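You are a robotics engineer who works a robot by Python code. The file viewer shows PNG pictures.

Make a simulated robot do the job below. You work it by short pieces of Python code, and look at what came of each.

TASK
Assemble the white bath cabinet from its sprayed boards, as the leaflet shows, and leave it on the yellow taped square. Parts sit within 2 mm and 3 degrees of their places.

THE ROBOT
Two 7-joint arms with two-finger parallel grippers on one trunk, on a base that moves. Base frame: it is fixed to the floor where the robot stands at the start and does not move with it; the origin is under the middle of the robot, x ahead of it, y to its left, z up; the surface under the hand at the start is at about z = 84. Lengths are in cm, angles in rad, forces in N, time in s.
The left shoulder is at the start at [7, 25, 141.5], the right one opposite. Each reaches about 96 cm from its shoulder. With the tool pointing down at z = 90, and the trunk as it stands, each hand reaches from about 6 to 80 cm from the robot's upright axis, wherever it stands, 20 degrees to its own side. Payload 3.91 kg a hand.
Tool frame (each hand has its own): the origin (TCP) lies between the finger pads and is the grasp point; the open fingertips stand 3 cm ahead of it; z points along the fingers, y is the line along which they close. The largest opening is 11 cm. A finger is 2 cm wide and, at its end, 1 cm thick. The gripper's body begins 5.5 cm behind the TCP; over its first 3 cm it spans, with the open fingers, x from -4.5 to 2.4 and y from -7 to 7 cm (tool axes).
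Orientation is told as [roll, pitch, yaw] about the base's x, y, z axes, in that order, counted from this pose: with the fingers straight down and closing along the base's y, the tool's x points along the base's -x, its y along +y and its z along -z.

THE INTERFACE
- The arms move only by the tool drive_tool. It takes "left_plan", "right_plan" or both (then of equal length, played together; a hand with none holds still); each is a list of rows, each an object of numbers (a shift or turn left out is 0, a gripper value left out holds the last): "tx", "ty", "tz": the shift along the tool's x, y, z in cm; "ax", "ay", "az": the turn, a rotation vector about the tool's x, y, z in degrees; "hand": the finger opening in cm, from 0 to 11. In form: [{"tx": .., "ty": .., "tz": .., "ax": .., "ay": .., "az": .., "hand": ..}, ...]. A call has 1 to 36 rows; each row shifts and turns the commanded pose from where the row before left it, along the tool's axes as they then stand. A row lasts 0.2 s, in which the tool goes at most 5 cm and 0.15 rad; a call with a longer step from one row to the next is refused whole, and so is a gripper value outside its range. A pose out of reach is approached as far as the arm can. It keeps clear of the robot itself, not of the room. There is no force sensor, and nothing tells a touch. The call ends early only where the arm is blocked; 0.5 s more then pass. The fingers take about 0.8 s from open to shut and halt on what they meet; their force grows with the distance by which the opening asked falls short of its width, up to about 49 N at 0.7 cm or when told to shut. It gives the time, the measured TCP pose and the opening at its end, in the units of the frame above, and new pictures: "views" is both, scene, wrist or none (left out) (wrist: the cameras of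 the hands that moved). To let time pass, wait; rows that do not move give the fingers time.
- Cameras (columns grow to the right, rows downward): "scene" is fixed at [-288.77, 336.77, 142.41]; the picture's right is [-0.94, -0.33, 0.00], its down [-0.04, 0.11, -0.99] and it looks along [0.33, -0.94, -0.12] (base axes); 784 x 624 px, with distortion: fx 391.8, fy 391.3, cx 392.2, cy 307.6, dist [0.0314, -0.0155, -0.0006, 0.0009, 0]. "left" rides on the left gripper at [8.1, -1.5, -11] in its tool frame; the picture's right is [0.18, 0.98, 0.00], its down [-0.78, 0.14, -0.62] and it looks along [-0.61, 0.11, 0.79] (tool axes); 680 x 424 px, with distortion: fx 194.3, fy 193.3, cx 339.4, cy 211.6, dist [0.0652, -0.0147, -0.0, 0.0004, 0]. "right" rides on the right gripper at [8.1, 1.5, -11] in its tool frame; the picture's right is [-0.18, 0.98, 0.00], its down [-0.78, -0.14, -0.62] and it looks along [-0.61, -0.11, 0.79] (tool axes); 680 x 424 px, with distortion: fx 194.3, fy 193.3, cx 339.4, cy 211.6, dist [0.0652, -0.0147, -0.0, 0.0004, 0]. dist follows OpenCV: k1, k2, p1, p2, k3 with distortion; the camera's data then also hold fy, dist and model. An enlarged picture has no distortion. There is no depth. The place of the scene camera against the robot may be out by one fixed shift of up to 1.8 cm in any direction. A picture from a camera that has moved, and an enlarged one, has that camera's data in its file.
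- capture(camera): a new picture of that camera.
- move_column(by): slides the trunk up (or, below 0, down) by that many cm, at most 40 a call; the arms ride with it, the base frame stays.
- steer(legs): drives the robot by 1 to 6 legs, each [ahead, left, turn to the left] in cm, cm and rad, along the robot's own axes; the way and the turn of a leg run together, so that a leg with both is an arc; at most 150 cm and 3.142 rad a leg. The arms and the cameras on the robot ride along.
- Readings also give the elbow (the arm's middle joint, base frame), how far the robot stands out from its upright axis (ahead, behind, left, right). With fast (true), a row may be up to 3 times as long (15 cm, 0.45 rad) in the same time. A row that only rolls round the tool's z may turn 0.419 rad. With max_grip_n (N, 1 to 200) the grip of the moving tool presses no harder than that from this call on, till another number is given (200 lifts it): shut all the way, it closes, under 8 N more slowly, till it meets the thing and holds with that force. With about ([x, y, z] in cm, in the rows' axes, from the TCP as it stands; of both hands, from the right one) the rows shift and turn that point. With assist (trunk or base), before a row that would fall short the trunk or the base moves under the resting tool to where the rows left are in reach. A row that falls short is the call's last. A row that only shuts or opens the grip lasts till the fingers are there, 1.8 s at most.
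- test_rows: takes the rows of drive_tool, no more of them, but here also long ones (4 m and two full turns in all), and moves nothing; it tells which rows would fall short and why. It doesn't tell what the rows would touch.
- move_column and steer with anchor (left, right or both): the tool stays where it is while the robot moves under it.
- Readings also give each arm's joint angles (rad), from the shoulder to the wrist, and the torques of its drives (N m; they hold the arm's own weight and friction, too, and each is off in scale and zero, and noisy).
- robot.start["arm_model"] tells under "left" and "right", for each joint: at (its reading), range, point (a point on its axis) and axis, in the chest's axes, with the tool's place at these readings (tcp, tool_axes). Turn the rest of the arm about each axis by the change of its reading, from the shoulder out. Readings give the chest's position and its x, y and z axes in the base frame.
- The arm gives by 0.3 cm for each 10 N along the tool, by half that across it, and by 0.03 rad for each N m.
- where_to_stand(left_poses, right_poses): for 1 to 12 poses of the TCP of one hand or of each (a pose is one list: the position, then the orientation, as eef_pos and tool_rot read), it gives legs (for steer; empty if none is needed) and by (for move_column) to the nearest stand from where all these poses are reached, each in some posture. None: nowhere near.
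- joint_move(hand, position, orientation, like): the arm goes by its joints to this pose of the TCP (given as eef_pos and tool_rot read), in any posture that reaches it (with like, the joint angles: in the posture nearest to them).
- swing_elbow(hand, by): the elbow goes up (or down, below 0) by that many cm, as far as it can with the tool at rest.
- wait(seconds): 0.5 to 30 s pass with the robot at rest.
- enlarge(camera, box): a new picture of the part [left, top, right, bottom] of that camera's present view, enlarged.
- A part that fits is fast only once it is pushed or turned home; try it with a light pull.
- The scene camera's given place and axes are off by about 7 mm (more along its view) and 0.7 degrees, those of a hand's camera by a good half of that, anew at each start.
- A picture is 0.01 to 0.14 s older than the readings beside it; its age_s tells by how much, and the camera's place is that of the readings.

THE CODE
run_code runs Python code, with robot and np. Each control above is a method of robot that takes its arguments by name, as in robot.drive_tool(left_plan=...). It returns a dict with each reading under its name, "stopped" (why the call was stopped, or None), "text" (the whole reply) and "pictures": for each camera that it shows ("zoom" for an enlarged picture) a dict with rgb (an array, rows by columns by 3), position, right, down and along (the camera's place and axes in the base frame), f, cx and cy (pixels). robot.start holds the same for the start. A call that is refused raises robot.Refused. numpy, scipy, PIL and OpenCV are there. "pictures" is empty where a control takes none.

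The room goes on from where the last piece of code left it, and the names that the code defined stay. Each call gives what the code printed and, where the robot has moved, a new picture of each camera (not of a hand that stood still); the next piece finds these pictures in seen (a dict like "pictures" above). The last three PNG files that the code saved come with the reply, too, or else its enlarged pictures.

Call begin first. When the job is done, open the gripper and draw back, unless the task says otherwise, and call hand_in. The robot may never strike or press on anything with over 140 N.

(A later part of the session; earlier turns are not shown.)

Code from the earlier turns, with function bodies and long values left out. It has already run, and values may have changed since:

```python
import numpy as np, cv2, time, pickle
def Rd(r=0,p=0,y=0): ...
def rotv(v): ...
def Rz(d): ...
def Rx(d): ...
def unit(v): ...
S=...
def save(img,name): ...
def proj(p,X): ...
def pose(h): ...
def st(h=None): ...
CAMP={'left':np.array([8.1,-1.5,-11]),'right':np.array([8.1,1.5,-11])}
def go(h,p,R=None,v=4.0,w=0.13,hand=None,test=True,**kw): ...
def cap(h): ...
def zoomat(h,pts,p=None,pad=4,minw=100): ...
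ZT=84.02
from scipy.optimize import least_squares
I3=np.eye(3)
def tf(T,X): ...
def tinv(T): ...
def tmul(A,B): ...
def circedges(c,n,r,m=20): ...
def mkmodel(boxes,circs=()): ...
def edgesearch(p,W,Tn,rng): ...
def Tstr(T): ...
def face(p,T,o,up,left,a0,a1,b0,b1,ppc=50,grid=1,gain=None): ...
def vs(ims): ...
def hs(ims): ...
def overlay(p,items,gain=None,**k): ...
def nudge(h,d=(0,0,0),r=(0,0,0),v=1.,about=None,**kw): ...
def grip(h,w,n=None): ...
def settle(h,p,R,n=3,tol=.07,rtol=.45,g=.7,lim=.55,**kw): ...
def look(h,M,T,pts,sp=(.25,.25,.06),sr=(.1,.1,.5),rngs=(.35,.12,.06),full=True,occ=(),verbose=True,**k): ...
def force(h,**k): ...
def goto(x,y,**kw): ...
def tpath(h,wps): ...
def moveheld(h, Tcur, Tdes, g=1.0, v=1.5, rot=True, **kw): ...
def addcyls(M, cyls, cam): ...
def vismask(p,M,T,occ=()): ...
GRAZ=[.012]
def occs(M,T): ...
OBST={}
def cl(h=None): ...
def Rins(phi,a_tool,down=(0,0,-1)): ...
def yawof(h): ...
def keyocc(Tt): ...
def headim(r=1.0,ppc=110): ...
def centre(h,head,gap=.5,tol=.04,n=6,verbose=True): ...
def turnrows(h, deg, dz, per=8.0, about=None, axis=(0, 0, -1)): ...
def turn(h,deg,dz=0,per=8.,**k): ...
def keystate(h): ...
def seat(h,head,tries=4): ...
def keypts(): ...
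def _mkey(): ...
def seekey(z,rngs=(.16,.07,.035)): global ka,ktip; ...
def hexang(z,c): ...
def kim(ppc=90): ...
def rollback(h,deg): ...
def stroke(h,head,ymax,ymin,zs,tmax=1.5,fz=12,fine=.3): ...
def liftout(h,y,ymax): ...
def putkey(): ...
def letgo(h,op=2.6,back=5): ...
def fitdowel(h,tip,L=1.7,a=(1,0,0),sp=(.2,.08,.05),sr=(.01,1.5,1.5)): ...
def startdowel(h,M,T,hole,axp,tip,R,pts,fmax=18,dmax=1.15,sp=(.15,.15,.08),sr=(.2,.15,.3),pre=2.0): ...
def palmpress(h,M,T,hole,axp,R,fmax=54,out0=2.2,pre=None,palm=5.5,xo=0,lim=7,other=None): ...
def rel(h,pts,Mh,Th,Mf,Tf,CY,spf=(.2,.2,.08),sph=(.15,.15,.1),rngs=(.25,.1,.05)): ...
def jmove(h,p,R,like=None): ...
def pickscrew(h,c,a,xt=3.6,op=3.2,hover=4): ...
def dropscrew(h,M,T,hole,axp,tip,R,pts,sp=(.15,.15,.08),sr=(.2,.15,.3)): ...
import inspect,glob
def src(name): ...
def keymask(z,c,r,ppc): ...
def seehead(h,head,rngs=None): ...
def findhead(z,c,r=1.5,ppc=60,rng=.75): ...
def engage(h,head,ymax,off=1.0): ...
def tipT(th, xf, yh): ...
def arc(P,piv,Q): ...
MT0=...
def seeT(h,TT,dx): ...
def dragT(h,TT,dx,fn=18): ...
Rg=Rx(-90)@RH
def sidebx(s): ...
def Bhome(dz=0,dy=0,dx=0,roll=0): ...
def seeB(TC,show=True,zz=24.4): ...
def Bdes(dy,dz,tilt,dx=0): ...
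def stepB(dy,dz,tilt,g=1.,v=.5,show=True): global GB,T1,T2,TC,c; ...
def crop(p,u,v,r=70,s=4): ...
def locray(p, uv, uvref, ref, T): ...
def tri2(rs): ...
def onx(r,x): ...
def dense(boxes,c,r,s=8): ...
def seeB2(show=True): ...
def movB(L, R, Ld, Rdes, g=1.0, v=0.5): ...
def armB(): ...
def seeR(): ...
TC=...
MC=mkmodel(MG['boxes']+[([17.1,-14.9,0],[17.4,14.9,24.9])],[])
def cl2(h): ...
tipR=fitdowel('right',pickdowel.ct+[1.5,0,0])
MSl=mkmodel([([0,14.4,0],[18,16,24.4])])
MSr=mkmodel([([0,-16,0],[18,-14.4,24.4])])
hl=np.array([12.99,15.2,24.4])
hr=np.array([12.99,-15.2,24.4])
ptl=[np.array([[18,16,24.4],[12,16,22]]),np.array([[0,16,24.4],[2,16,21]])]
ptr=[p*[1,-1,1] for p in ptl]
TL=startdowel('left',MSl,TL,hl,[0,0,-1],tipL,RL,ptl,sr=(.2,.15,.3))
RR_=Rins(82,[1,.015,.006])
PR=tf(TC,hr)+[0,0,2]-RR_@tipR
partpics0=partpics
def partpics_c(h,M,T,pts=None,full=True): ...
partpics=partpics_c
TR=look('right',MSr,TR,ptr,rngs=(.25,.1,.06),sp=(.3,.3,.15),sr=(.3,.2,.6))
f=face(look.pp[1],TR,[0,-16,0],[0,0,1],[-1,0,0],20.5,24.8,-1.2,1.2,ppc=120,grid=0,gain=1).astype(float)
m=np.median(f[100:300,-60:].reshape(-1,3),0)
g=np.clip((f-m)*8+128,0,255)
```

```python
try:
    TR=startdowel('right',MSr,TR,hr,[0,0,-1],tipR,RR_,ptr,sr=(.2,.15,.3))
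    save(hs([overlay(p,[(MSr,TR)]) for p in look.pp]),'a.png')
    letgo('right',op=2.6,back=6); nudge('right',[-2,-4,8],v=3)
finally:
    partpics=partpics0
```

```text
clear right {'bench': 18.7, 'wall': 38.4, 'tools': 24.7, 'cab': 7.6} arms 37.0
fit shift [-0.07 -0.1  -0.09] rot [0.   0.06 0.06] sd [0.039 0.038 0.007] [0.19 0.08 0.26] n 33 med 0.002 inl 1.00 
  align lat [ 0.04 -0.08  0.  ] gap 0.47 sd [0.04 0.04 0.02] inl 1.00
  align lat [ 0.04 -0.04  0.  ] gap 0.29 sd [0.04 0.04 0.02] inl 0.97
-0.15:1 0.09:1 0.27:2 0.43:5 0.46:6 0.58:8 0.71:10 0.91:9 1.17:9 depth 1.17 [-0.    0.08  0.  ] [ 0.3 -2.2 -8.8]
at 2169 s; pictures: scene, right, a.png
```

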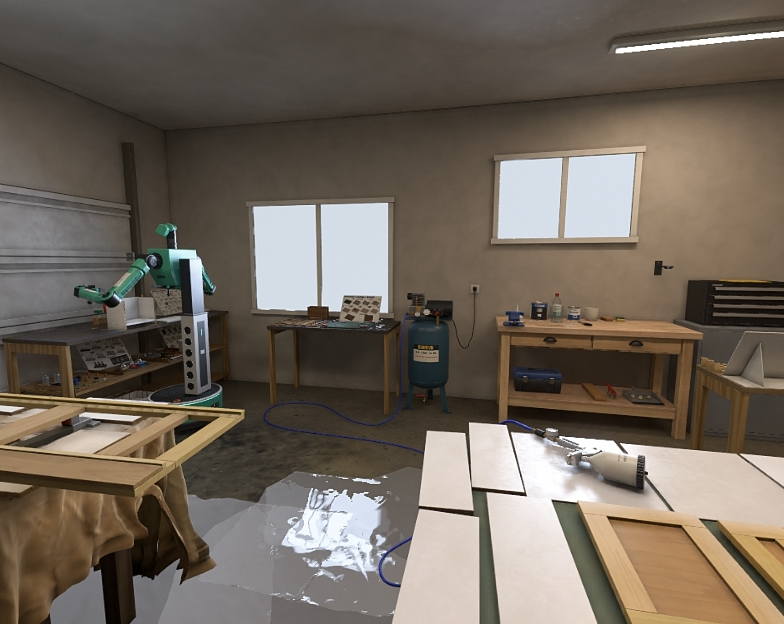

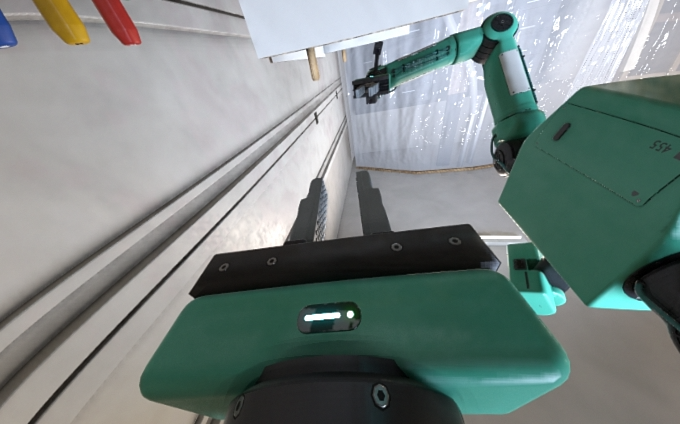

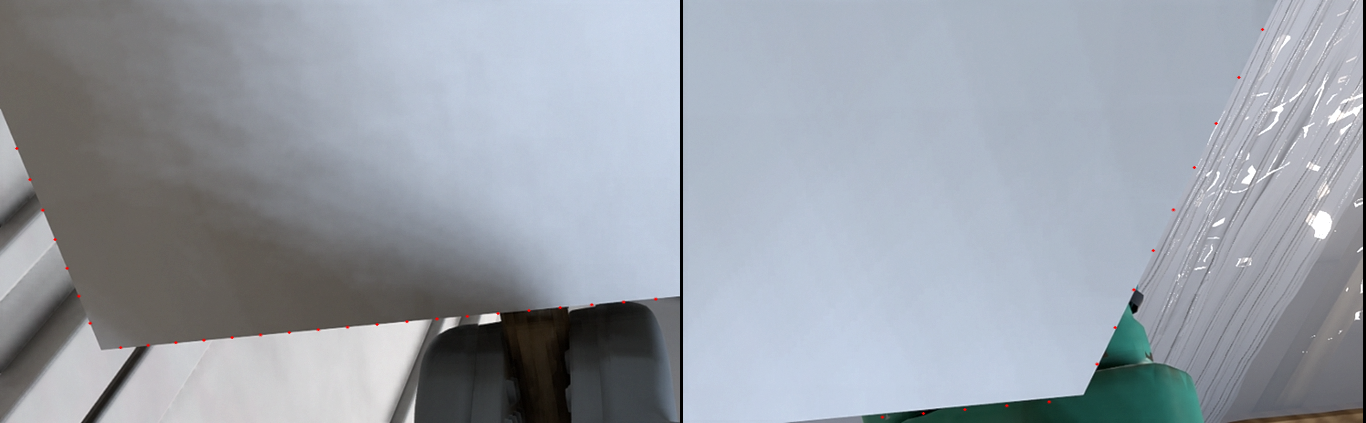

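```python
def seedowel(h,T,hole,side,nrm=(0,1,0)):
    z=zoomat(h,tf(T,np.array([hole+[0,0,3],hole+[0,0,-.5],hole+[2,0,0],hole-[2,0,0]])),minw=50)
    return face(z,T,hole,[0,0,1],np.cross(nrm,[0,0,1])*side,-.5,3,-1.5,1.5,ppc=110,grid=.5)
TR2=look('right',MSr,TR,[ptr[0]],rngs=(.4,.15,.06),sp=(.2,.2,.15),sr=(.2,.15,.3)); TL2=look('left',MSl,TL,[ptl[0]],rngs=(.4,.15,.06),sp=(.2,.2,.15),sr=(.2,.15,.3))
save(hs([seedowel('right',TR2,hr,-1),seedowel('left',TL2,hl,1)]),'a.png')
```

```text
fit shift [ 0.02 -0.05  0.01] rot [ 0.03  0.12 -0.03] sd [0.075 0.157 0.008] [0.14 0.05 0.3 ] n 182 med 0.024 inl 0.60 
fit shift [0.09 0.03 0.03] rot [0.13 0.   0.01] sd [0.094 0.176 0.012] [0.15 0.05 0.3 ] n 168 med 0.024 inl 0.73
at 2169 s; pictures: a.png
```

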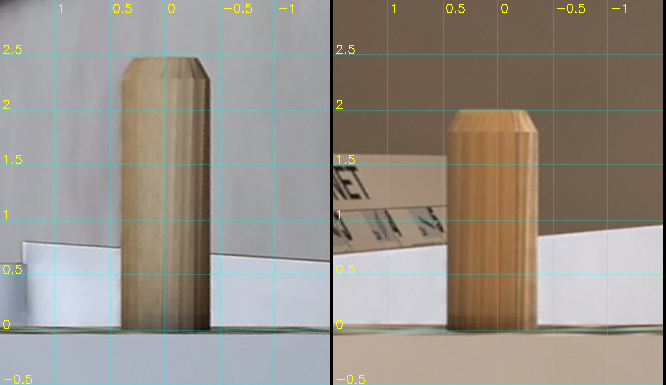

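```python
likeL=[1.5,1.1,-1.7,1.9,1.5,-1.5,.6]; likeR=[1.15,1.2,-1.3,2.0,1.45,-1.5,.7]
go('left',[48,116,124],Rins(-40,[1,0,0]),v=3); jmove('left',[50,114,126],Rd(0,0,0),like=likeL); grip('left',5)
go('right',[48,38,124],Rins(40,[1,0,0]),v=3); jmove('right',[50,40,126],Rd(0,0,0),like=likeR); grip('right',5); st(); cl()
Rp=Rd(0,0,-1.1)
go('left',tf(TL,hl)+[-.5,0,12],Rp,v=3)
TL=look('left',MSl,TL,[np.array([[18,16,24.4],[9,14.4,24.4]])],rngs=(.4,.15,.06),sp=(.2,.2,.1),sr=(.1,.1,.4)); print(Tstr(TL))
palmpress('left',MSl,TL,hl,[0,0,-1],Rp,out0=2.0,xo=-.5)
nudge('left',[0,14,6],v=3)
```

```text
left pos [ 50.03 113.96 125.97] rpy [ 0.1 -0.1 -0.1] open 5.01 q [ 1.56  1.24 -1.46  2.04  1.61 -1.66  0.8 ] elb [ 22. 139. 142.]
right pos [ 50.06  40.11 125.99] rpy [-0.2 -0.1 -0.3] open 5.01 q [ 1.36  1.22 -1.22  2.04  1.57 -1.74  0.81] elb [ 23.  15. 139.]
chest [  1.   76.9 141.6] head -0.0 t 2186.3 stopped None
 clear left {'bench': 47.7, 'wall': 44.3, 'tools': 51.6, 'cab': 27.7} arms 37.0
 clear right {'bench': 47.7, 'wall': 44.2, 'tools': 42.3, 'cab': 27.7} arms 37.0
fit shift [0.04 0.04 0.04] rot [ 0.18  0.02 -0.02] sd [0.047 0.007 0.071] [0.03 0.1  0.05] n 326 med 0.020 inl 0.80 
[42.55 76.77 84.05] [-0.02  0.01 -1.05]
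2.15:0 1.97:3 1.96:9 1.97:14 1.98:18 1.90:24 1.61:27 1.55:31 1.27:33 1.16:36 1.09:39 1.03:42 0.77:50 0.77:56 [  6.9  -8.2 -55.9]
at 2205 s; pictures: scene, right, left, 3193_zoom.png
```

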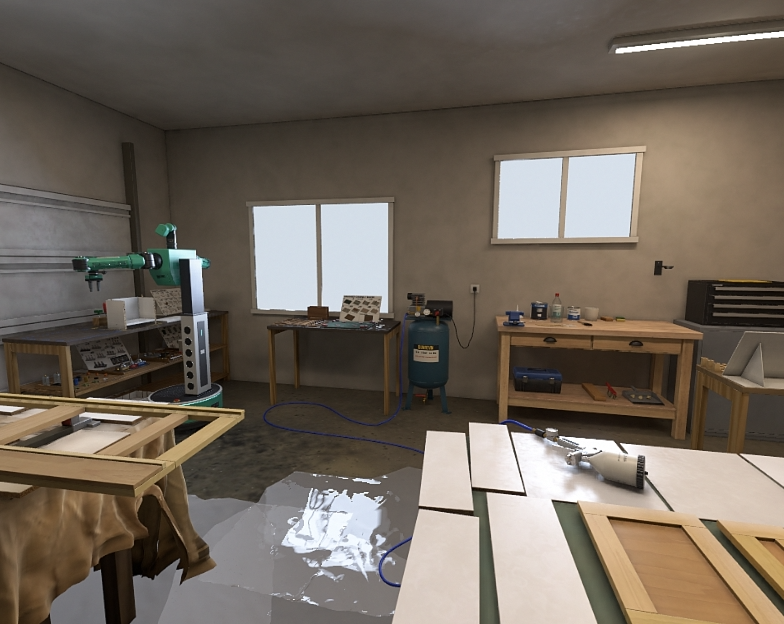

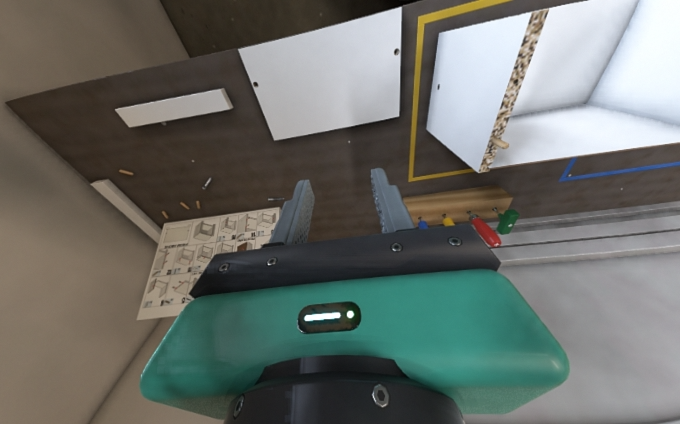

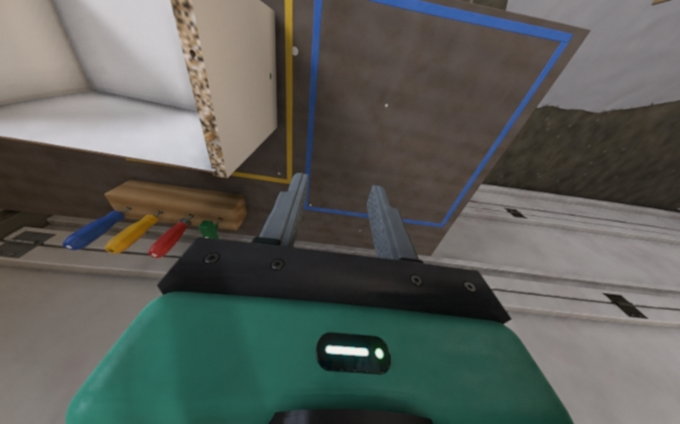

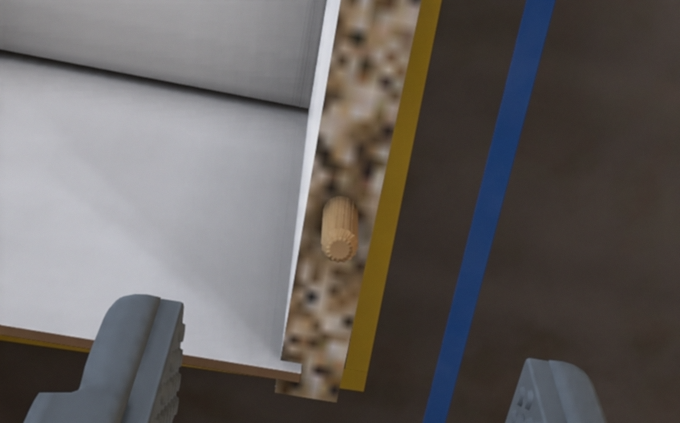

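```python
go('right',tf(TR,hr)+[-.5,0,12.5],Rp,v=3)
TR=look('right',MSr,TR,[np.array([[18,-16,24.4],[9,-14.4,24.4]])],rngs=(.4,.15,.06),sp=(.2,.2,.1),sr=(.1,.1,.4)); print(Tstr(TR))
palmpress('right',MSr,TR,hr,[0,0,-1],Rp,out0=2.5,xo=-.5)
nudge('right',[0,-14,6],v=3)
go('right',[57,42,112],Rd(0,0,90),v=3); go('left',[57,112,112],Rd(0,0,-90),v=3); cl()
go('right',[55,46,105],Rx(50)@Rd(0,0,90),v=3); go('left',[55,108,105],Rx(-50)@Rd(0,0,-90),v=3); cl()
TR2=look('right',MSr,TR,[ptr[0]],rngs=(.4,.15,.06),sp=(.2,.2,.15),sr=(.2,.15,.3)); TL2=look('left',MSl,TL,[ptl[0]],rngs=(.4,.15,.06),sp=(.2,.2,.15),sr=(.2,.15,.3))
save(hs([seedowel('right',TR2,hr,-1),seedowel('left',TL2,hl,1)]),'a.png')
```

```text
fit shift [ 0.02 -0.06 -0.01] rot [-0.06  0.01 -0.15] sd [0.046 0.02  0.074] [0.09 0.1  0.06] n 200 med 0.024 inl 0.83 
[42.62 76.67 83.86] [-0.25 -0.05 -1.34]
2.83:1 2.62:1 2.50:8 2.49:10 2.37:14 2.03:18 2.01:21 1.85:23 1.67:28 1.44:31 1.23:33 1.15:37 1.14:42 0.92:44 0.89:49 0.82:54 0.82:61 [  4.3   4.2 -61.2]
 clear left {'bench': 33.7, 'wall': 35.5, 'tools': 38.8, 'cab': 17.9} arms 37.0
 clear right {'bench': 33.6, 'wall': 35.3, 'tools': 27.0, 'cab': 17.5} arms 37.0
 clear left {'bench': 19.8, 'wall': 37.6, 'tools': 38.5, 'cab': 17.5} arms 37.0
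 clear right {'bench': 19.7, 'wall': 37.4, 'tools': 26.9, 'cab': 16.9} arms 37.0
fit shift [0.1  0.05 0.15] rot [-0.01 -0.03 -0.02] sd [0.015 0.037 0.036] [0.17 0.08 0.19] n 170 med 0.011 inl 0.98 
fit shift [0.06 0.04 0.02] rot [ 0.01 -0.   -0.16] sd [0.011 0.029 0.035] [0.14 0.06 0.2 ] n 178 med 0.012 inl 0.98
at 2234 s; pictures: scene, right, left, a.png
```

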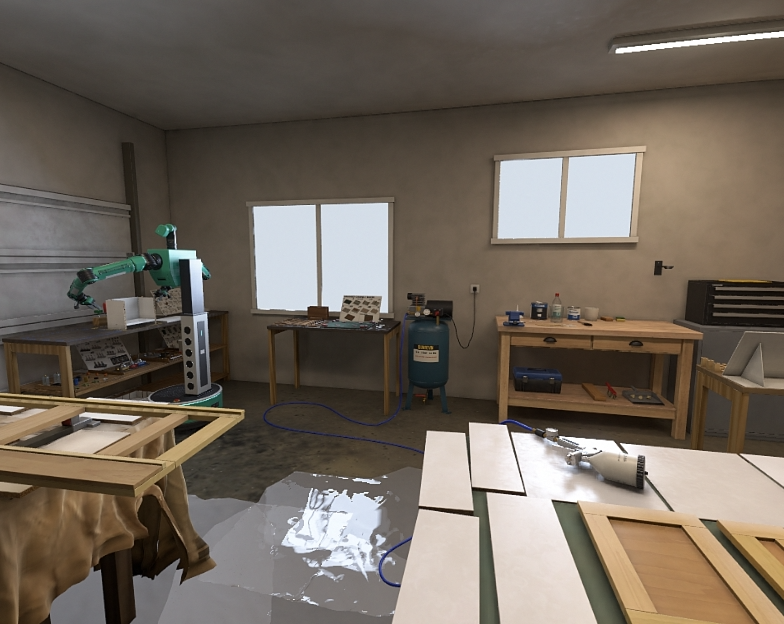

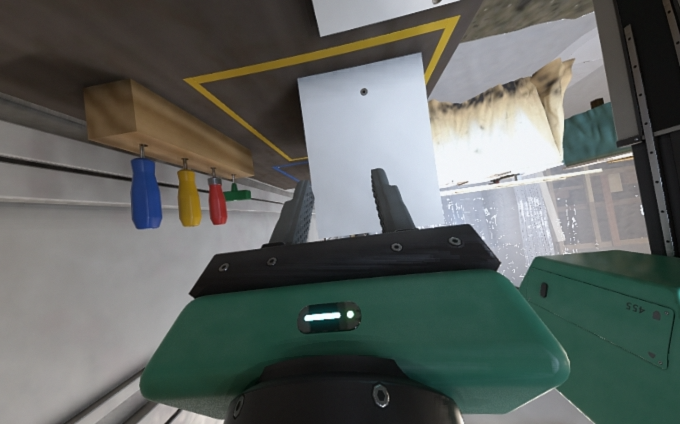

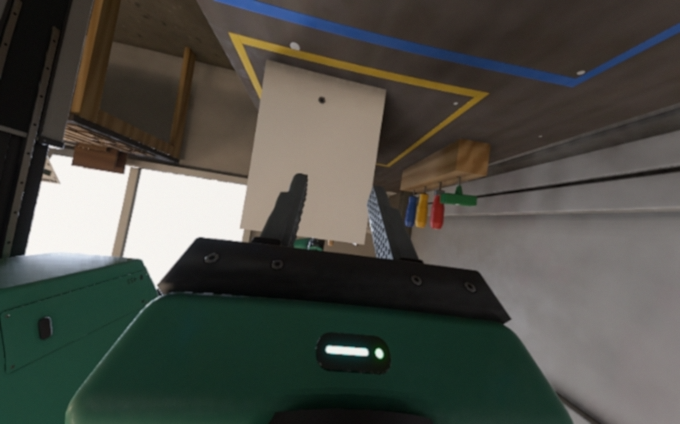

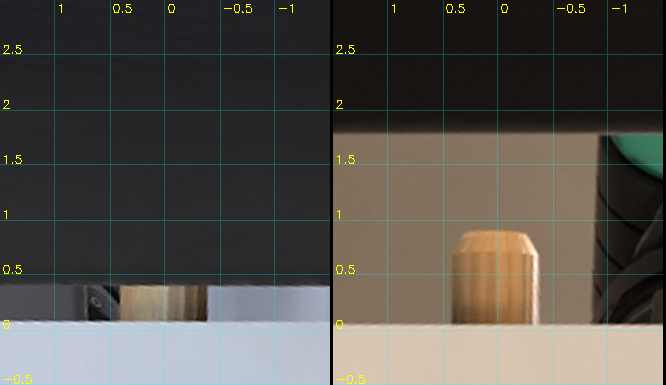

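```python
code='''
def joint(pics,Mh,Th,Mf,Tf,sp=(.3,.3,.3),sr=(.5,.5,.5),rngs=(.4,.2,.1,.05),vp=.15,vr=.2,verbose=True,occ=(),x0=None):
    ctr=Mh['P'].mean(0); c0=tf(Th,ctr); keys=[]; gi=[]
    for p in pics:
        k=(p['h'],)+tuple(np.round(p['T'][0],2))
        if k not in keys: keys.append(k)
        gi.append(keys.index(k))
    ng=len(keys); x=np.zeros(6+6*ng); sig=np.r_[sp,np.radians(sr),np.tile([vp]*3+[np.radians(vr)]*3,ng)]
    def getT(x): R=rotv(x[3:6])@Th[1]; return (c0+x[:3]-R@ctr,R)
    def viewT(x,j):
        e=x[6+6*gi[j]:12+6*gi[j]]; o=pics[j]['T'][0]; Q=rotv(e[3:]); return (o-Q@o+e[:3],Q)
    def getW(x,j,w,m): return tf(tmul(viewT(x,j),getT(x) if w else Tf),(Mh if w else Mf)['P'][m])
    for rng in rngs:
        D=[]
        for j,p in enumerate(pics):
            V=viewT(x,j); TT_=[tmul(V,Tf),tmul(V,getT(x))]; MM=[Mf,Mh]
            for w in(0,1):
                oc=[(TT_[1-w],np.array(lo)-.04,np.array(hi)+.04) for lo,hi in MM[1-w]['boxes']]+list(occ)
                m=np.where(vismask(p,MM[w],TT_[w],oc))[0]
                if len(m)<3: continue
                W=getW(x,j,w,m); q,n,ok,wt=edgesearch(p,W,MM[w]['Tn'][m]@TT_[w][1].T,rng)
                sc=p['f']/((W-p['position'])@p['along']); s=np.maximum(.35,.006*sc)+rng*sc*.08
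                if ok.sum(): D.append((j,w,m[ok],q[ok],n[ok],wt[ok],s[ok],sc[ok]))
        def raw(x): return [((proj(pics[j],getW(x,j,w,m)).reshape(-1,2)-q)*n).sum(1) for j,w,m,q,n,wt,s,sc in D]
        def f(x): return np.concatenate([np.sign(e)*np.sqrt(np.log1p((e/d[6])**2))*d[5]*.5 for e,d in zip(raw(x),D)]+[x/sig])
        sol=least_squares(f,x,x_scale=np.minimum(sig,np.tile([.1]*3+[.005]*3,ng+1)),max_nfev=25); x=sol.x
    C=np.sqrt(np.diag(np.linalg.inv(sol.jac.T@sol.jac))); R_=raw(x); inl=[]
    for w in(0,1):
        e=np.concatenate([np.minimum(abs(a/d[7])/.04,abs(a)/.7) for a,d in zip(R_,D) if d[1]==w]+[[]]); inl.append((round(float((e<1).mean()),2),len(e)))
    T=getT(x); joint.inl=inl; joint.sd=C[:6]
    def pic(j):
        V=viewT(x,j); TT_=[tmul(V,Tf),tmul(V,T)]; MM=[Mf,Mh]
        return overlay(pics[j],[tf(TT_[w],MM[w]['P'][vismask(pics[j],MM[w],TT_[w],occs(MM[1-w],TT_[1-w]))]) for w in(0,1)])
    joint.pic=pic; joint.view=[viewT(x,j) for j in range(len(pics))]
    if verbose: print('joint shift',x[:3].round(2),'rot',np.degrees(x[3:6]).round(2),'sd',C[:3].round(2),np.degrees(C[3:6]).round(2),'inl',inl)
    return T
def tiles(ims,nc=2,s=1.):
    ims=[cv2.resize(i,None,fx=s,fy=s,interpolation=cv2.INTER_AREA) if s!=1 else i for i in ims]
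    return vs([hs(ims[i:i+nc]) for i in range(0,len(ims),nc)])
'''
open('lib40.py','w').write(code); exec(code)
TC=(np.array([42.6,76.76,ZT]),Rz(-1.2)); OBST['cab']=occs(MC,TC)
go('left',[52,116,118],Rd(0,0,-90),v=4)
go('right',[55,38,112],Rd(0,0,0),v=4,hand=10); cl('right')
TT=look('right',MT0,(np.array([37.4,37.2,ZT]),Rz(-.9)),[],sp=(.5,.5,.02),sr=(.02,.02,1),rngs=(.7,.35,.15,.06)); print(Tstr(TT))
save(overlay(look.pp[0],[(MT0,TT)]),'a.png')
yt=tf(TT,np.array([18,0,0.]))[1]
go('right',[57.5,yt,94],Rd(0,0,0),v=3); cl('right'); settle('right',[57.5,yt,ZT+3.4],Rd(0,0,0),n=1,v=1.5)
for x in(54,50.4):
    go('right',[x,yt,ZT+3.4],v=.7); print(force('right'),pose('right')[0].round(2)); cl('right')
nudge('right',[1,0,0]); nudge('right',[0,0,12],v=2)
```

```text
clear right {'bench': 33.6, 'wall': 39.1, 'tools': 31.1, 'cab': 18.8} arms 37.0
fit shift [-0.03  0.14  0.02] rot [-0.   -0.    1.06] sd [0.014 0.015 0.018] [0.02 0.02 0.08] n 171 med 0.013 inl 1.00 
[37.37 37.17 84.04] [-0.   -0.    0.16]
 clear right {'bench': 15.6, 'wall': 36.8, 'tools': 24.8, 'cab': 16.2} arms 37.0
[-2.6 -0.2 -0.9] [54.09 37.38 87.55]
 clear right {'bench': 9.1, 'wall': 40.2, 'tools': 25.8, 'cab': 16.0} arms 37.0
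[-1.2 -0.4  1. ] [50.39 37.21 87.41]
 clear right {'bench': 9.0, 'wall': 43.8, 'tools': 29.1, 'cab': 16.2} arms 37.0
at 2249 s; pictures: scene, right, left, a.png
```

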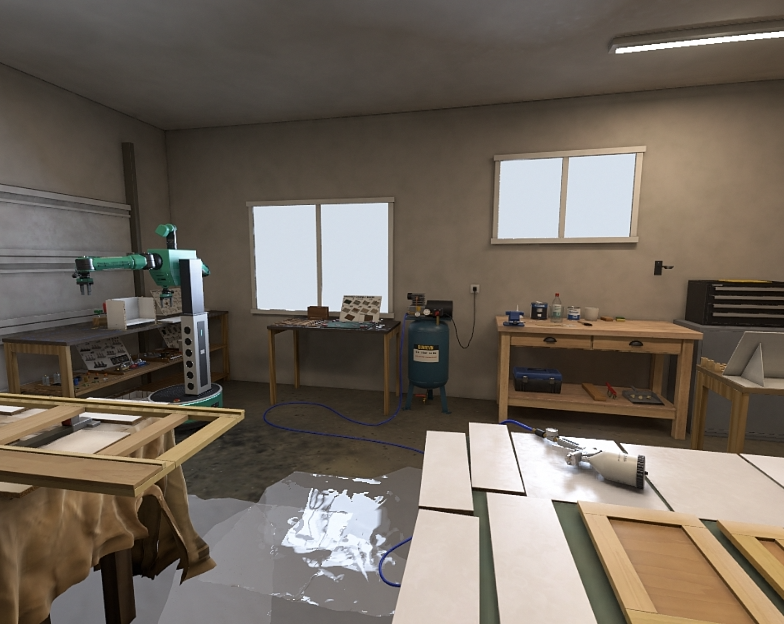

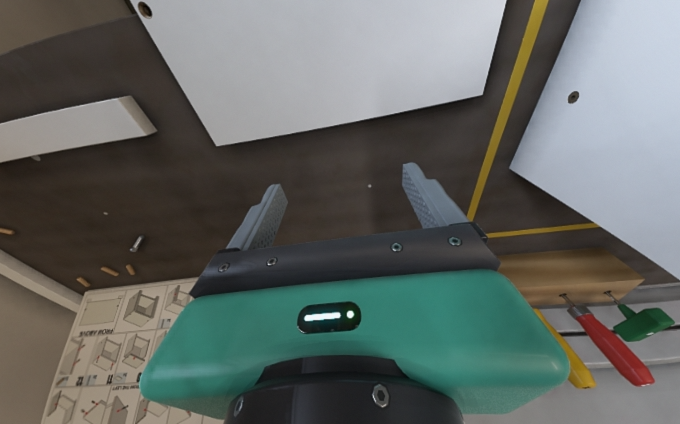

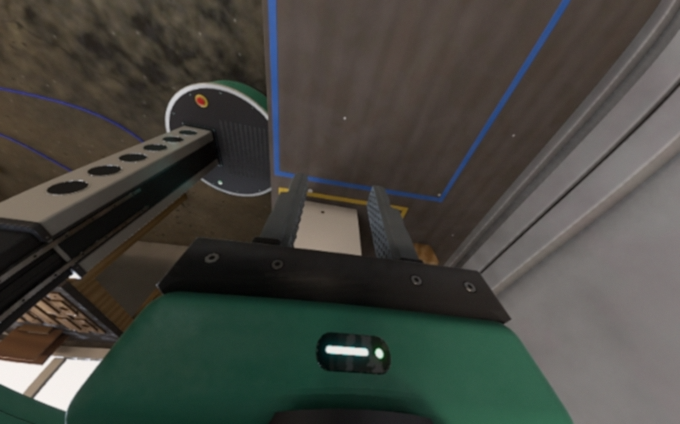

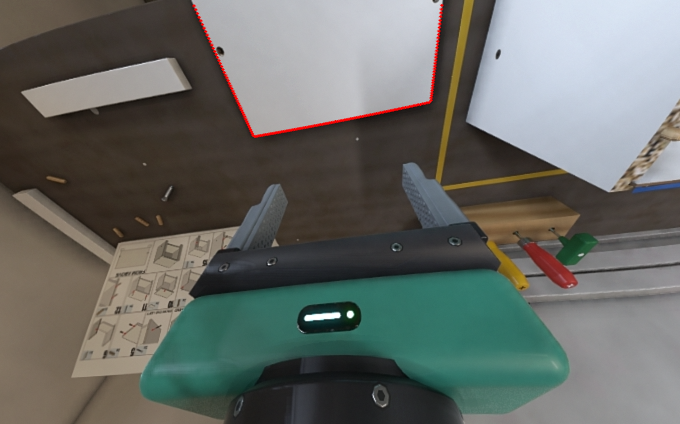

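```python
nudge('right',[0,0,6],v=3); goto(-12,66); cl()
go('right',[36,37,108],Rd(0,-12,0),v=3)
TT=look('right',MT0,(np.array([31.4,37.2,ZT]),I3),[],sp=(.5,.5,.02),sr=(.02,.02,1),rngs=(.7,.35,.15,.06)); print(Tstr(TT)); save(overlay(look.pp[0],[(MT0,TT)]),'a.png')
yb=TT[0][1]; Rgb=TT[1]@Rg
go('right',[26,yb,104],Rd(0,0,90),v=4,hand=4); go('right',[22,yb,96],Rg,v=4)
go('right',[25.5,yb,ZT+.82],Rgb,v=2); settle('right',[26.5,yb,ZT+.82],Rgb,v=1,n=1)
P=tf(TT,np.array([2.5,0,.8])); print(P); print(settle('right',P,Rgb,v=1)); print(force('right'))
print(grip('right',0,200),force('right'),pose('right')[0])
GT=tmul(tinv(pose('right')),TT); print(Tstr(GT))
nudge('right',[0,0,1.5],v=.5); print(force('right')); nudge('right',[0,0,8],v=2); print(force('right'),S['right_opening'])
```

```text
base [-12.026  66.155  -0.002] None
 clear left {'bench': 39.7, 'wall': 52.5, 'tools': 48.5, 'cab': 17.7} arms 37.0
 clear right {'bench': 27.0, 'wall': 37.1, 'tools': 47.5, 'cab': 27.8} arms 37.0
fit shift [-0.11 -0.03  0.04] rot [-0.   -0.    0.14] sd [0.008 0.015 0.015] [0.02 0.02 0.04] n 340 med 0.019 inl 0.94 
[31.29 37.15 84.06] [-0.   -0.    0.14]
[33.789 37.155 84.863]
(array([ 0.064,  0.082, -0.057]), array([ 0.057,  0.01 , -0.098]))
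[0.4 0.8 0.5]
1.6 [-1.  -0.3  5.7] [33.767 37.088 84.9  ]
[-0.08  0.85 -2.47] [129.16 -89.65 -39.04]
[-0.7 -0.1  7.9]
[-1.   0.3  6.8] 1.6
at 2269 s; pictures: scene, right, left, a.png
```

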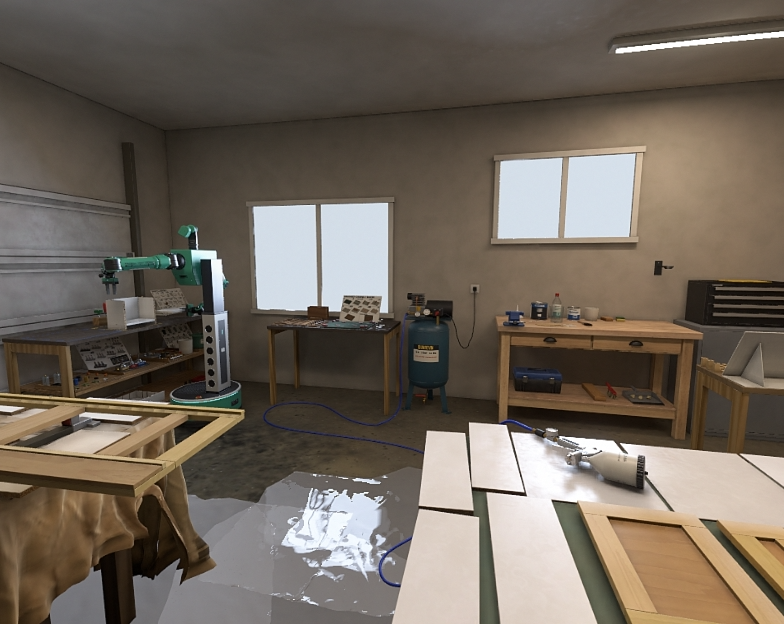

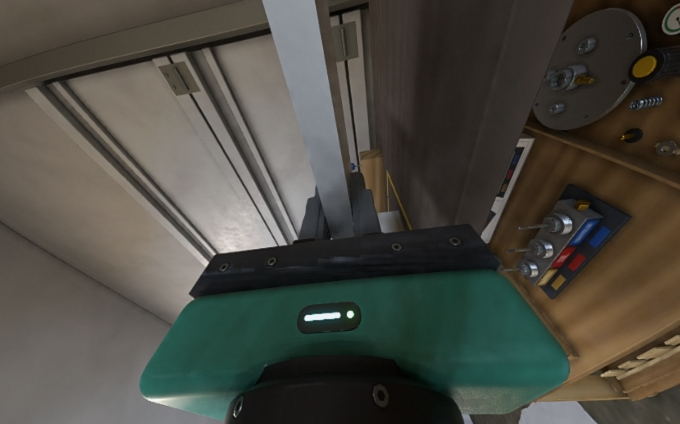

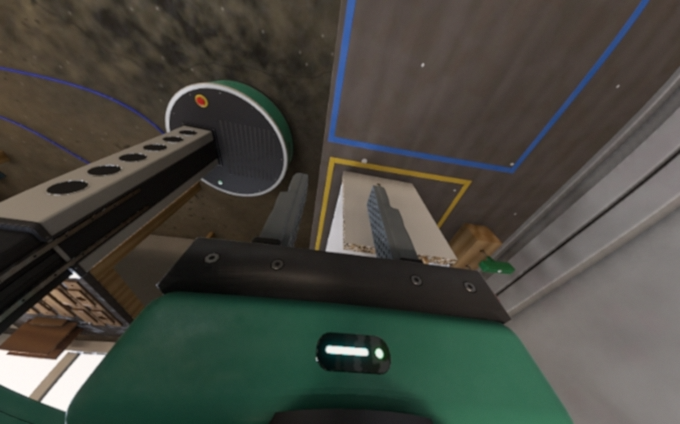

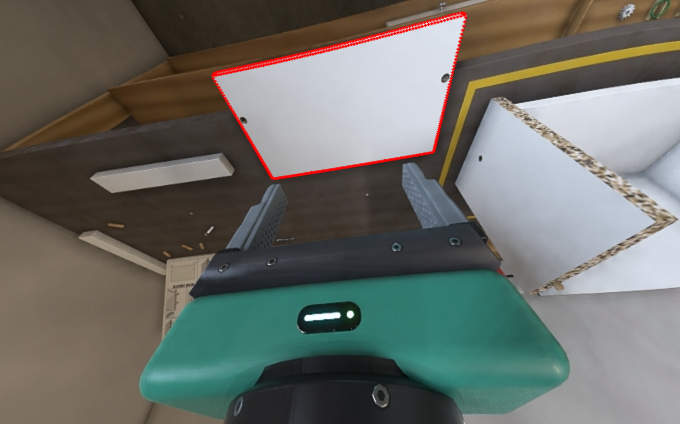

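```python
GT=(np.array([-.05,.8,-2.48]),np.round(GT[1]))
print(tpath('right',[([40,40,112],Rg),([45,44,122],Rg)]))
go('right',[40,40,112],Rg,v=3); go('right',[45,44,122],Rg,v=3); go('left',[42,100,122],Rd(0,0,-40),v=4)
goto(-10,96); st(); cl()
TTh=tmul(pose('right'),GT); moveheld('right',TTh,tmul(TC,(np.array([0,0,37.]),I3)),v=2)
RLv=Rins(-85,[1,0,0]); print(tpath('left',[([50,116,120],Rins(-40,[1,0,0])),([52,101,112],RLv)]))
go('left',[50,116,120],Rins(-40,[1,0,0]),v=3); go('left',[52,101,112],RLv,v=3,hand=9); cl()
TTh=tmul(pose('right'),GT); TTh=look('left',MT0,TTh,[np.array([[0,16,0],[18,16,0],[0,8,0],[18,8,0]]),np.array([[0,-16,0],[18,-16,0]])],sp=(.3,.3,.3),sr=(.5,.5,.5),rngs=(.5,.25,.1,.06),occ=occs(MC,TC))
save(hs([face(look.pp[1],TTh,[0,0,0],[1,0,0],[0,1,0],-1,19,10,17,ppc=40,grid=1),face(look.pp[2],TTh,[0,0,0],[1,0,0],[0,1,0],-1,19,-17,-10,ppc=40,grid=1)]),'a.png')
```

```text
every row is in reach
base [-10.04   96.248   0.001] None
left pos [ 43.84 130.19 121.98] rpy [  0.2   0.1 -40. ] open 5.01 q [ 1.47  1.1  -1.44  1.95  1.53 -1.62  0.14] elb [ 17. 156. 139.]
right pos [ 47.06  74.13 121.8 ] rpy [-90.    0.1  90.5] open 1.6 q [ 0.97  0.99 -1.54  2.28 -0.6  -1.32  0.14] elb [ 17.  39. 128.]
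chest [ -9.1  96.2 141.4] head 0.0 t 2277.1 stopped None
 clear left {'bench': 43.7, 'wall': 48.2, 'tools': 64.5, 'cab': 35.8} arms 37.0
 clear right {'bench': 30.8, 'wall': 57.9, 'tools': 43.6, 'cab': 11.8} arms 37.0
every row is in reach
 clear left {'bench': 17.6, 'wall': 40.7, 'tools': 37.6, 'cab': 13.2} arms 25.9
 clear right {'bench': 30.9, 'wall': 59.7, 'tools': 45.2, 'cab': 13.7} arms 25.9
fit shift [-0.21 -0.25  0.33] rot [-0.93  0.49  0.6 ] sd [0.021 0.059 0.026] [0.11 0.09 0.07] n 437 med 0.013 inl 0.94
at 2284 s; pictures: scene, right, left, a.png
```

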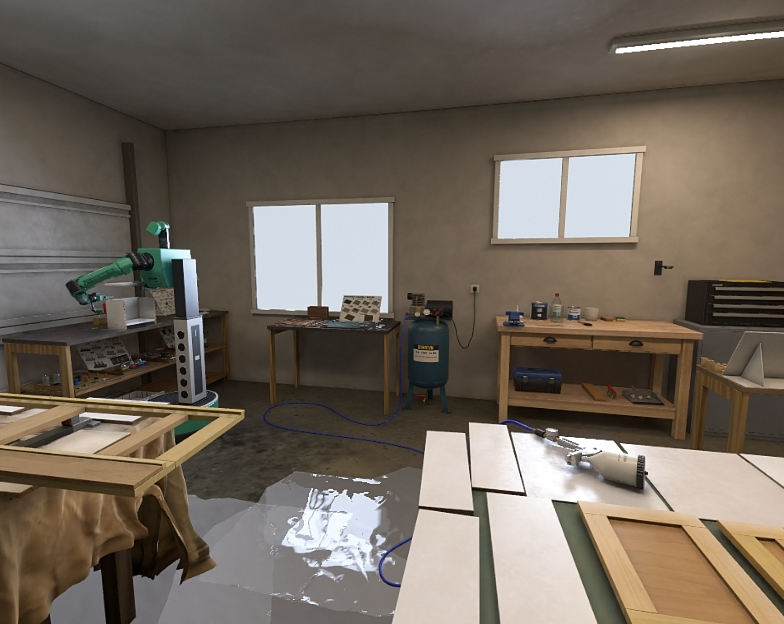

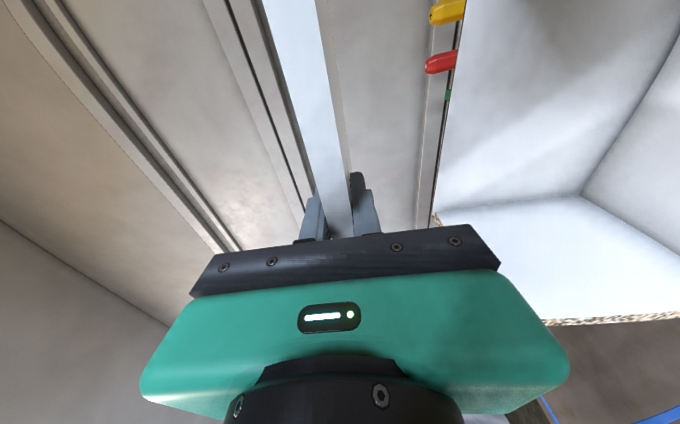

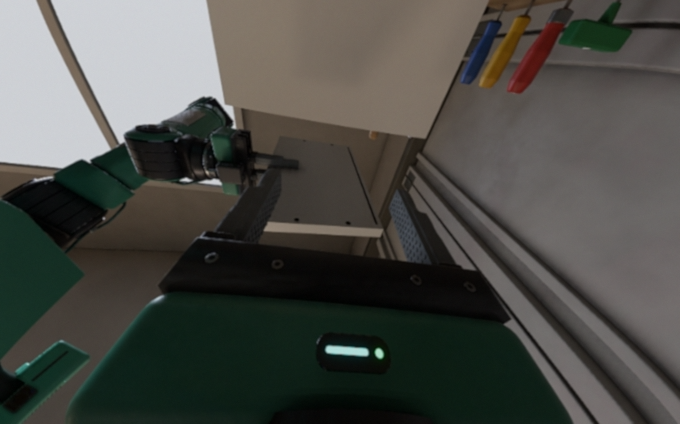

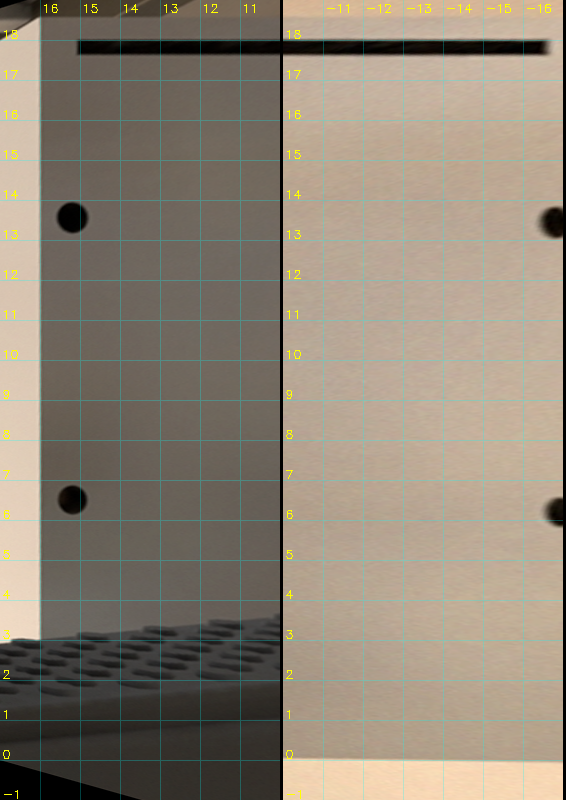

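```python
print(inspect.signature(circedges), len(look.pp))
MT=mkmodel([([0,-16,0],[18,16,1.6])],[([x,y,0],[0,0,-1],r) for x,r in((13,.39),(6,.36)) for y in(-15.2,15.2)])
MCu=mkmodel([([0,14.4,0],[18,16,24.4]),([0,-16,0],[18,-14.4,24.4]),([17.1,-14.9,0],[17.4,14.9,24.9]),([0,-14.4,3],[16.8,14.4,4.6])])
def Thome(dz=0): return tmul(TC,(np.array([0,0,24.4+dz]),I3))
Rv=Rx(12)@Rins(-89,[1,0,0]); camv=np.array([52,112.5,109.7]); go('left',camv-Rv@CAMP['left']+[0,3,0],Rv,v=2,hand=11)
TTh=tmul(pose('right'),GT); moveheld('right',TTh,Thome(2.4),v=2); go('left',camv-Rv@CAMP['left'],Rv,v=2); cl(); st()
def seeT2(rngs=(.5,.25,.1,.05),sp=(.3,.3,.3),sr=(.5,.5,.5)):
    TTh=tmul(pose('right'),GT); z0=25.2
    pp=[cap('left')]+[zoomat('left',tf(TC,np.array(P)),minw=w) for P,w in(([[0,16,z0],[3,16,z0]],90),([[18,16,z0],[12,16,z0]],90),([[0,-16,z0],[3,-16,z0]],60),([[13,-15,z0]],60))]
    for p in pp: p['other']=(pose('right'),S['right_opening'])
    cam=tf(tinv(TC),np.array(pp[0]['position'])); Mf=addcyls(MCu,[([13,s*15.2,24.4],[0,0,1],.92,.39) for s in(1,-1)],cam)
    T=joint(pp,MT,TTh,Mf,TC,sp=sp,sr=sr,rngs=rngs); e=tf(tinv(TC),tf(T,np.array([[13,15.2,0],[13,-15.2,0],[0,0,0]])))-[[13,15.2,24.4],[13,-15.2,24.4],[0,0,24.4]]
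    print('L',e[0].round(2),'R',e[1].round(2),'front z %.2f'%e[2][2],'F',force('right')); save(tiles([joint.pic(j) for j in range(1,5)]),'a.png'); seeT2.pp=pp; return T,e
T2,e=seeT2(); save(joint.pic(0),'b.png')
```

```text
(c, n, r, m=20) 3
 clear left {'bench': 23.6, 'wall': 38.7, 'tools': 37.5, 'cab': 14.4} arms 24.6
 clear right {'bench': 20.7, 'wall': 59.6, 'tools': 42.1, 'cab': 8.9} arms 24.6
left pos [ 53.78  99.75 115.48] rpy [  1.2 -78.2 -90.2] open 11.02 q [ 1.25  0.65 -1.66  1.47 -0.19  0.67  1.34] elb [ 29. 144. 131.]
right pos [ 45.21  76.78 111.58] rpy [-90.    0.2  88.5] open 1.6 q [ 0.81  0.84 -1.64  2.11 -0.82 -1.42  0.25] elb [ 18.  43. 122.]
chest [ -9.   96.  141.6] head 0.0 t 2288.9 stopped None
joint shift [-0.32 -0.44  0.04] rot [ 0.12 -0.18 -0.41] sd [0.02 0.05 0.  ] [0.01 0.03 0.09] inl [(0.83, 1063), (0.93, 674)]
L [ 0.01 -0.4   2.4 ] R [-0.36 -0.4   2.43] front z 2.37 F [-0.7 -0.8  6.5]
at 2289 s; pictures: scene, right, left, a.png, b.png
```

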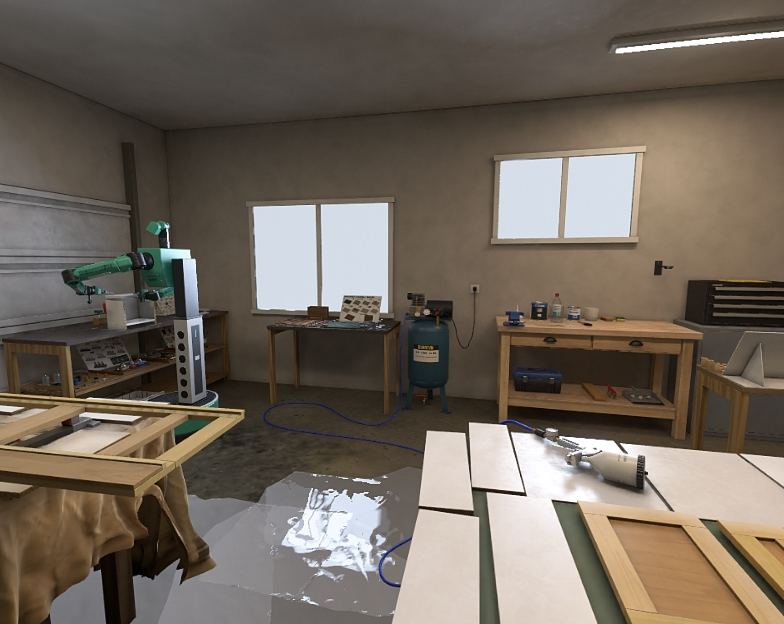

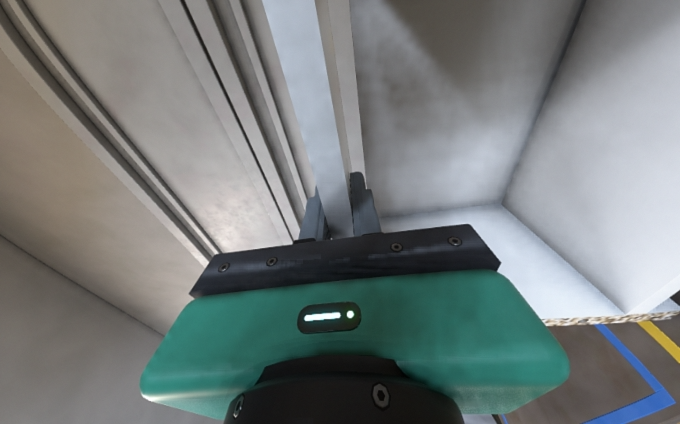

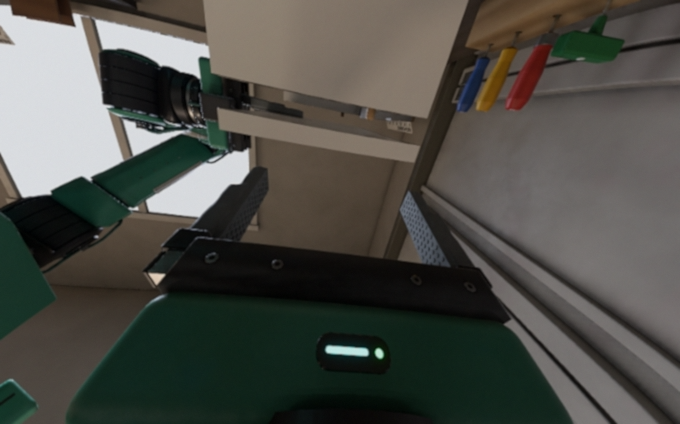

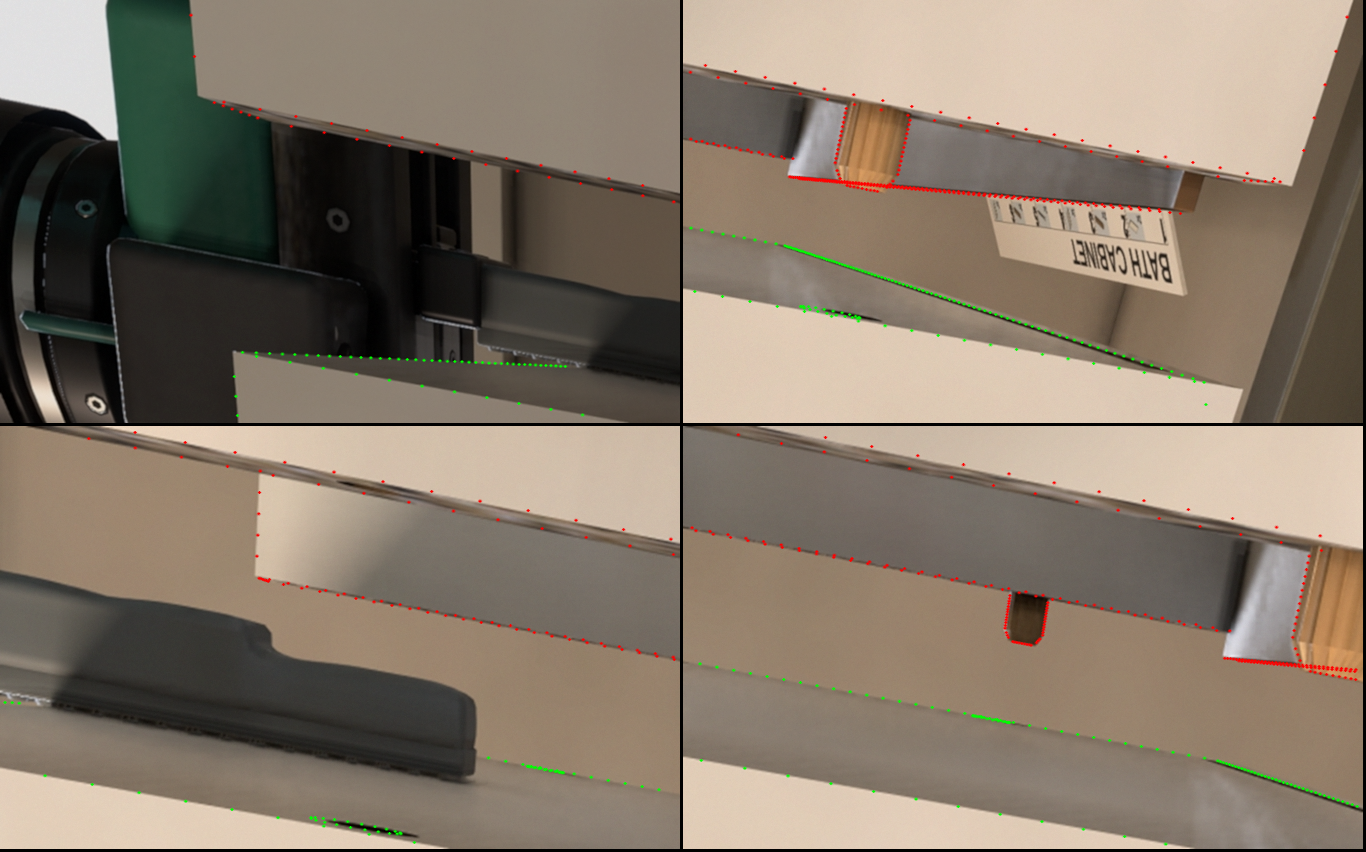

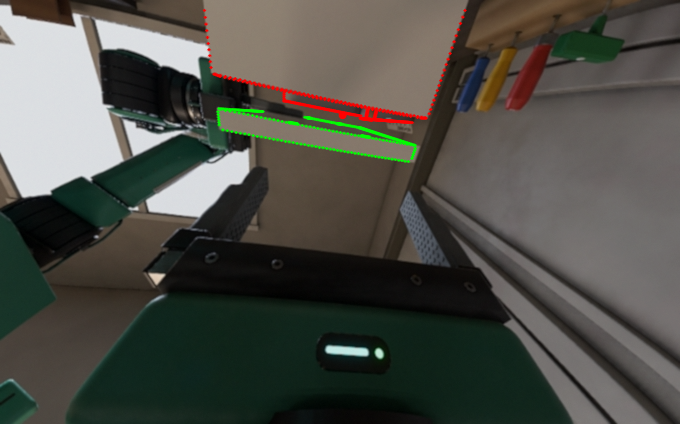

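```python
MT=mkmodel([([0,-16,0],[18,16,1.6])],[([x,y,0],[0,0,-1],r) for x,r in((13,.39),(6,.36)) for y in(-15.2,15.2)])
def addline(M,a,b,nrm,step=.4):
    M=dict(M); a=np.array(a,float); b=np.array(b,float); n=int(np.linalg.norm(b-a)/step); P=a+(b-a)*((np.arange(n)+.5)/n)[:,None]
    M['P']=np.vstack([M['P'],P]); M['Tn']=np.vstack([M['Tn'],np.tile(unit(b-a),(n,1))]); 
    for k in'AB': M[k]=np.vstack([M[k],np.tile(nrm,(n,1))])
    M['id']=np.r_[M['id'],np.full(n,98)]; return M
for x in(17.05,17.45): MT=addline(MT,[x,-15,0],[x,15,0],[0,0,-1.])
for x in(0,18): MT=addline(MT,[x,16,.05],[x,16,1.55],[0,1.,0],.08)
print(GRAZ)
TTh=tmul(pose('right'),GT); GT0=GT
Tg=(T2[0]+TC[1]@np.array([.3,.4,0]),Rz(.5)@T2[1]); GT=tmul(tinv(pose('right')),Tg)
T2,e=seeT2(rngs=(.25,.12,.05)); print(Tstr(tmul(tinv(pose('right')),T2)),Tstr(GT0))
```

```text
[0.012]
joint shift [-0.06 -0.03 -0.03] rot [-0.03  0.04 -0.35] sd [0.02 0.02 0.  ] [0.01 0.02 0.08] inl [(0.83, 1063), (0.87, 1052)]
L [0.2  0.07 2.37] R [-0.08  0.07  2.41] front z 2.36 F [-0.7 -0.8  6.5]
solution.py:74: UserWarning: Gimbal lock detected. Setting third angle to zero since it is not possible to uniquely determine all angles.
[-0.11  0.8  -2.55] [117.29 -89.71 -27.2 ] [-0.05  0.8  -2.48] [ 90. -90.   0.]
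at 2289 s; pictures: a.png
```

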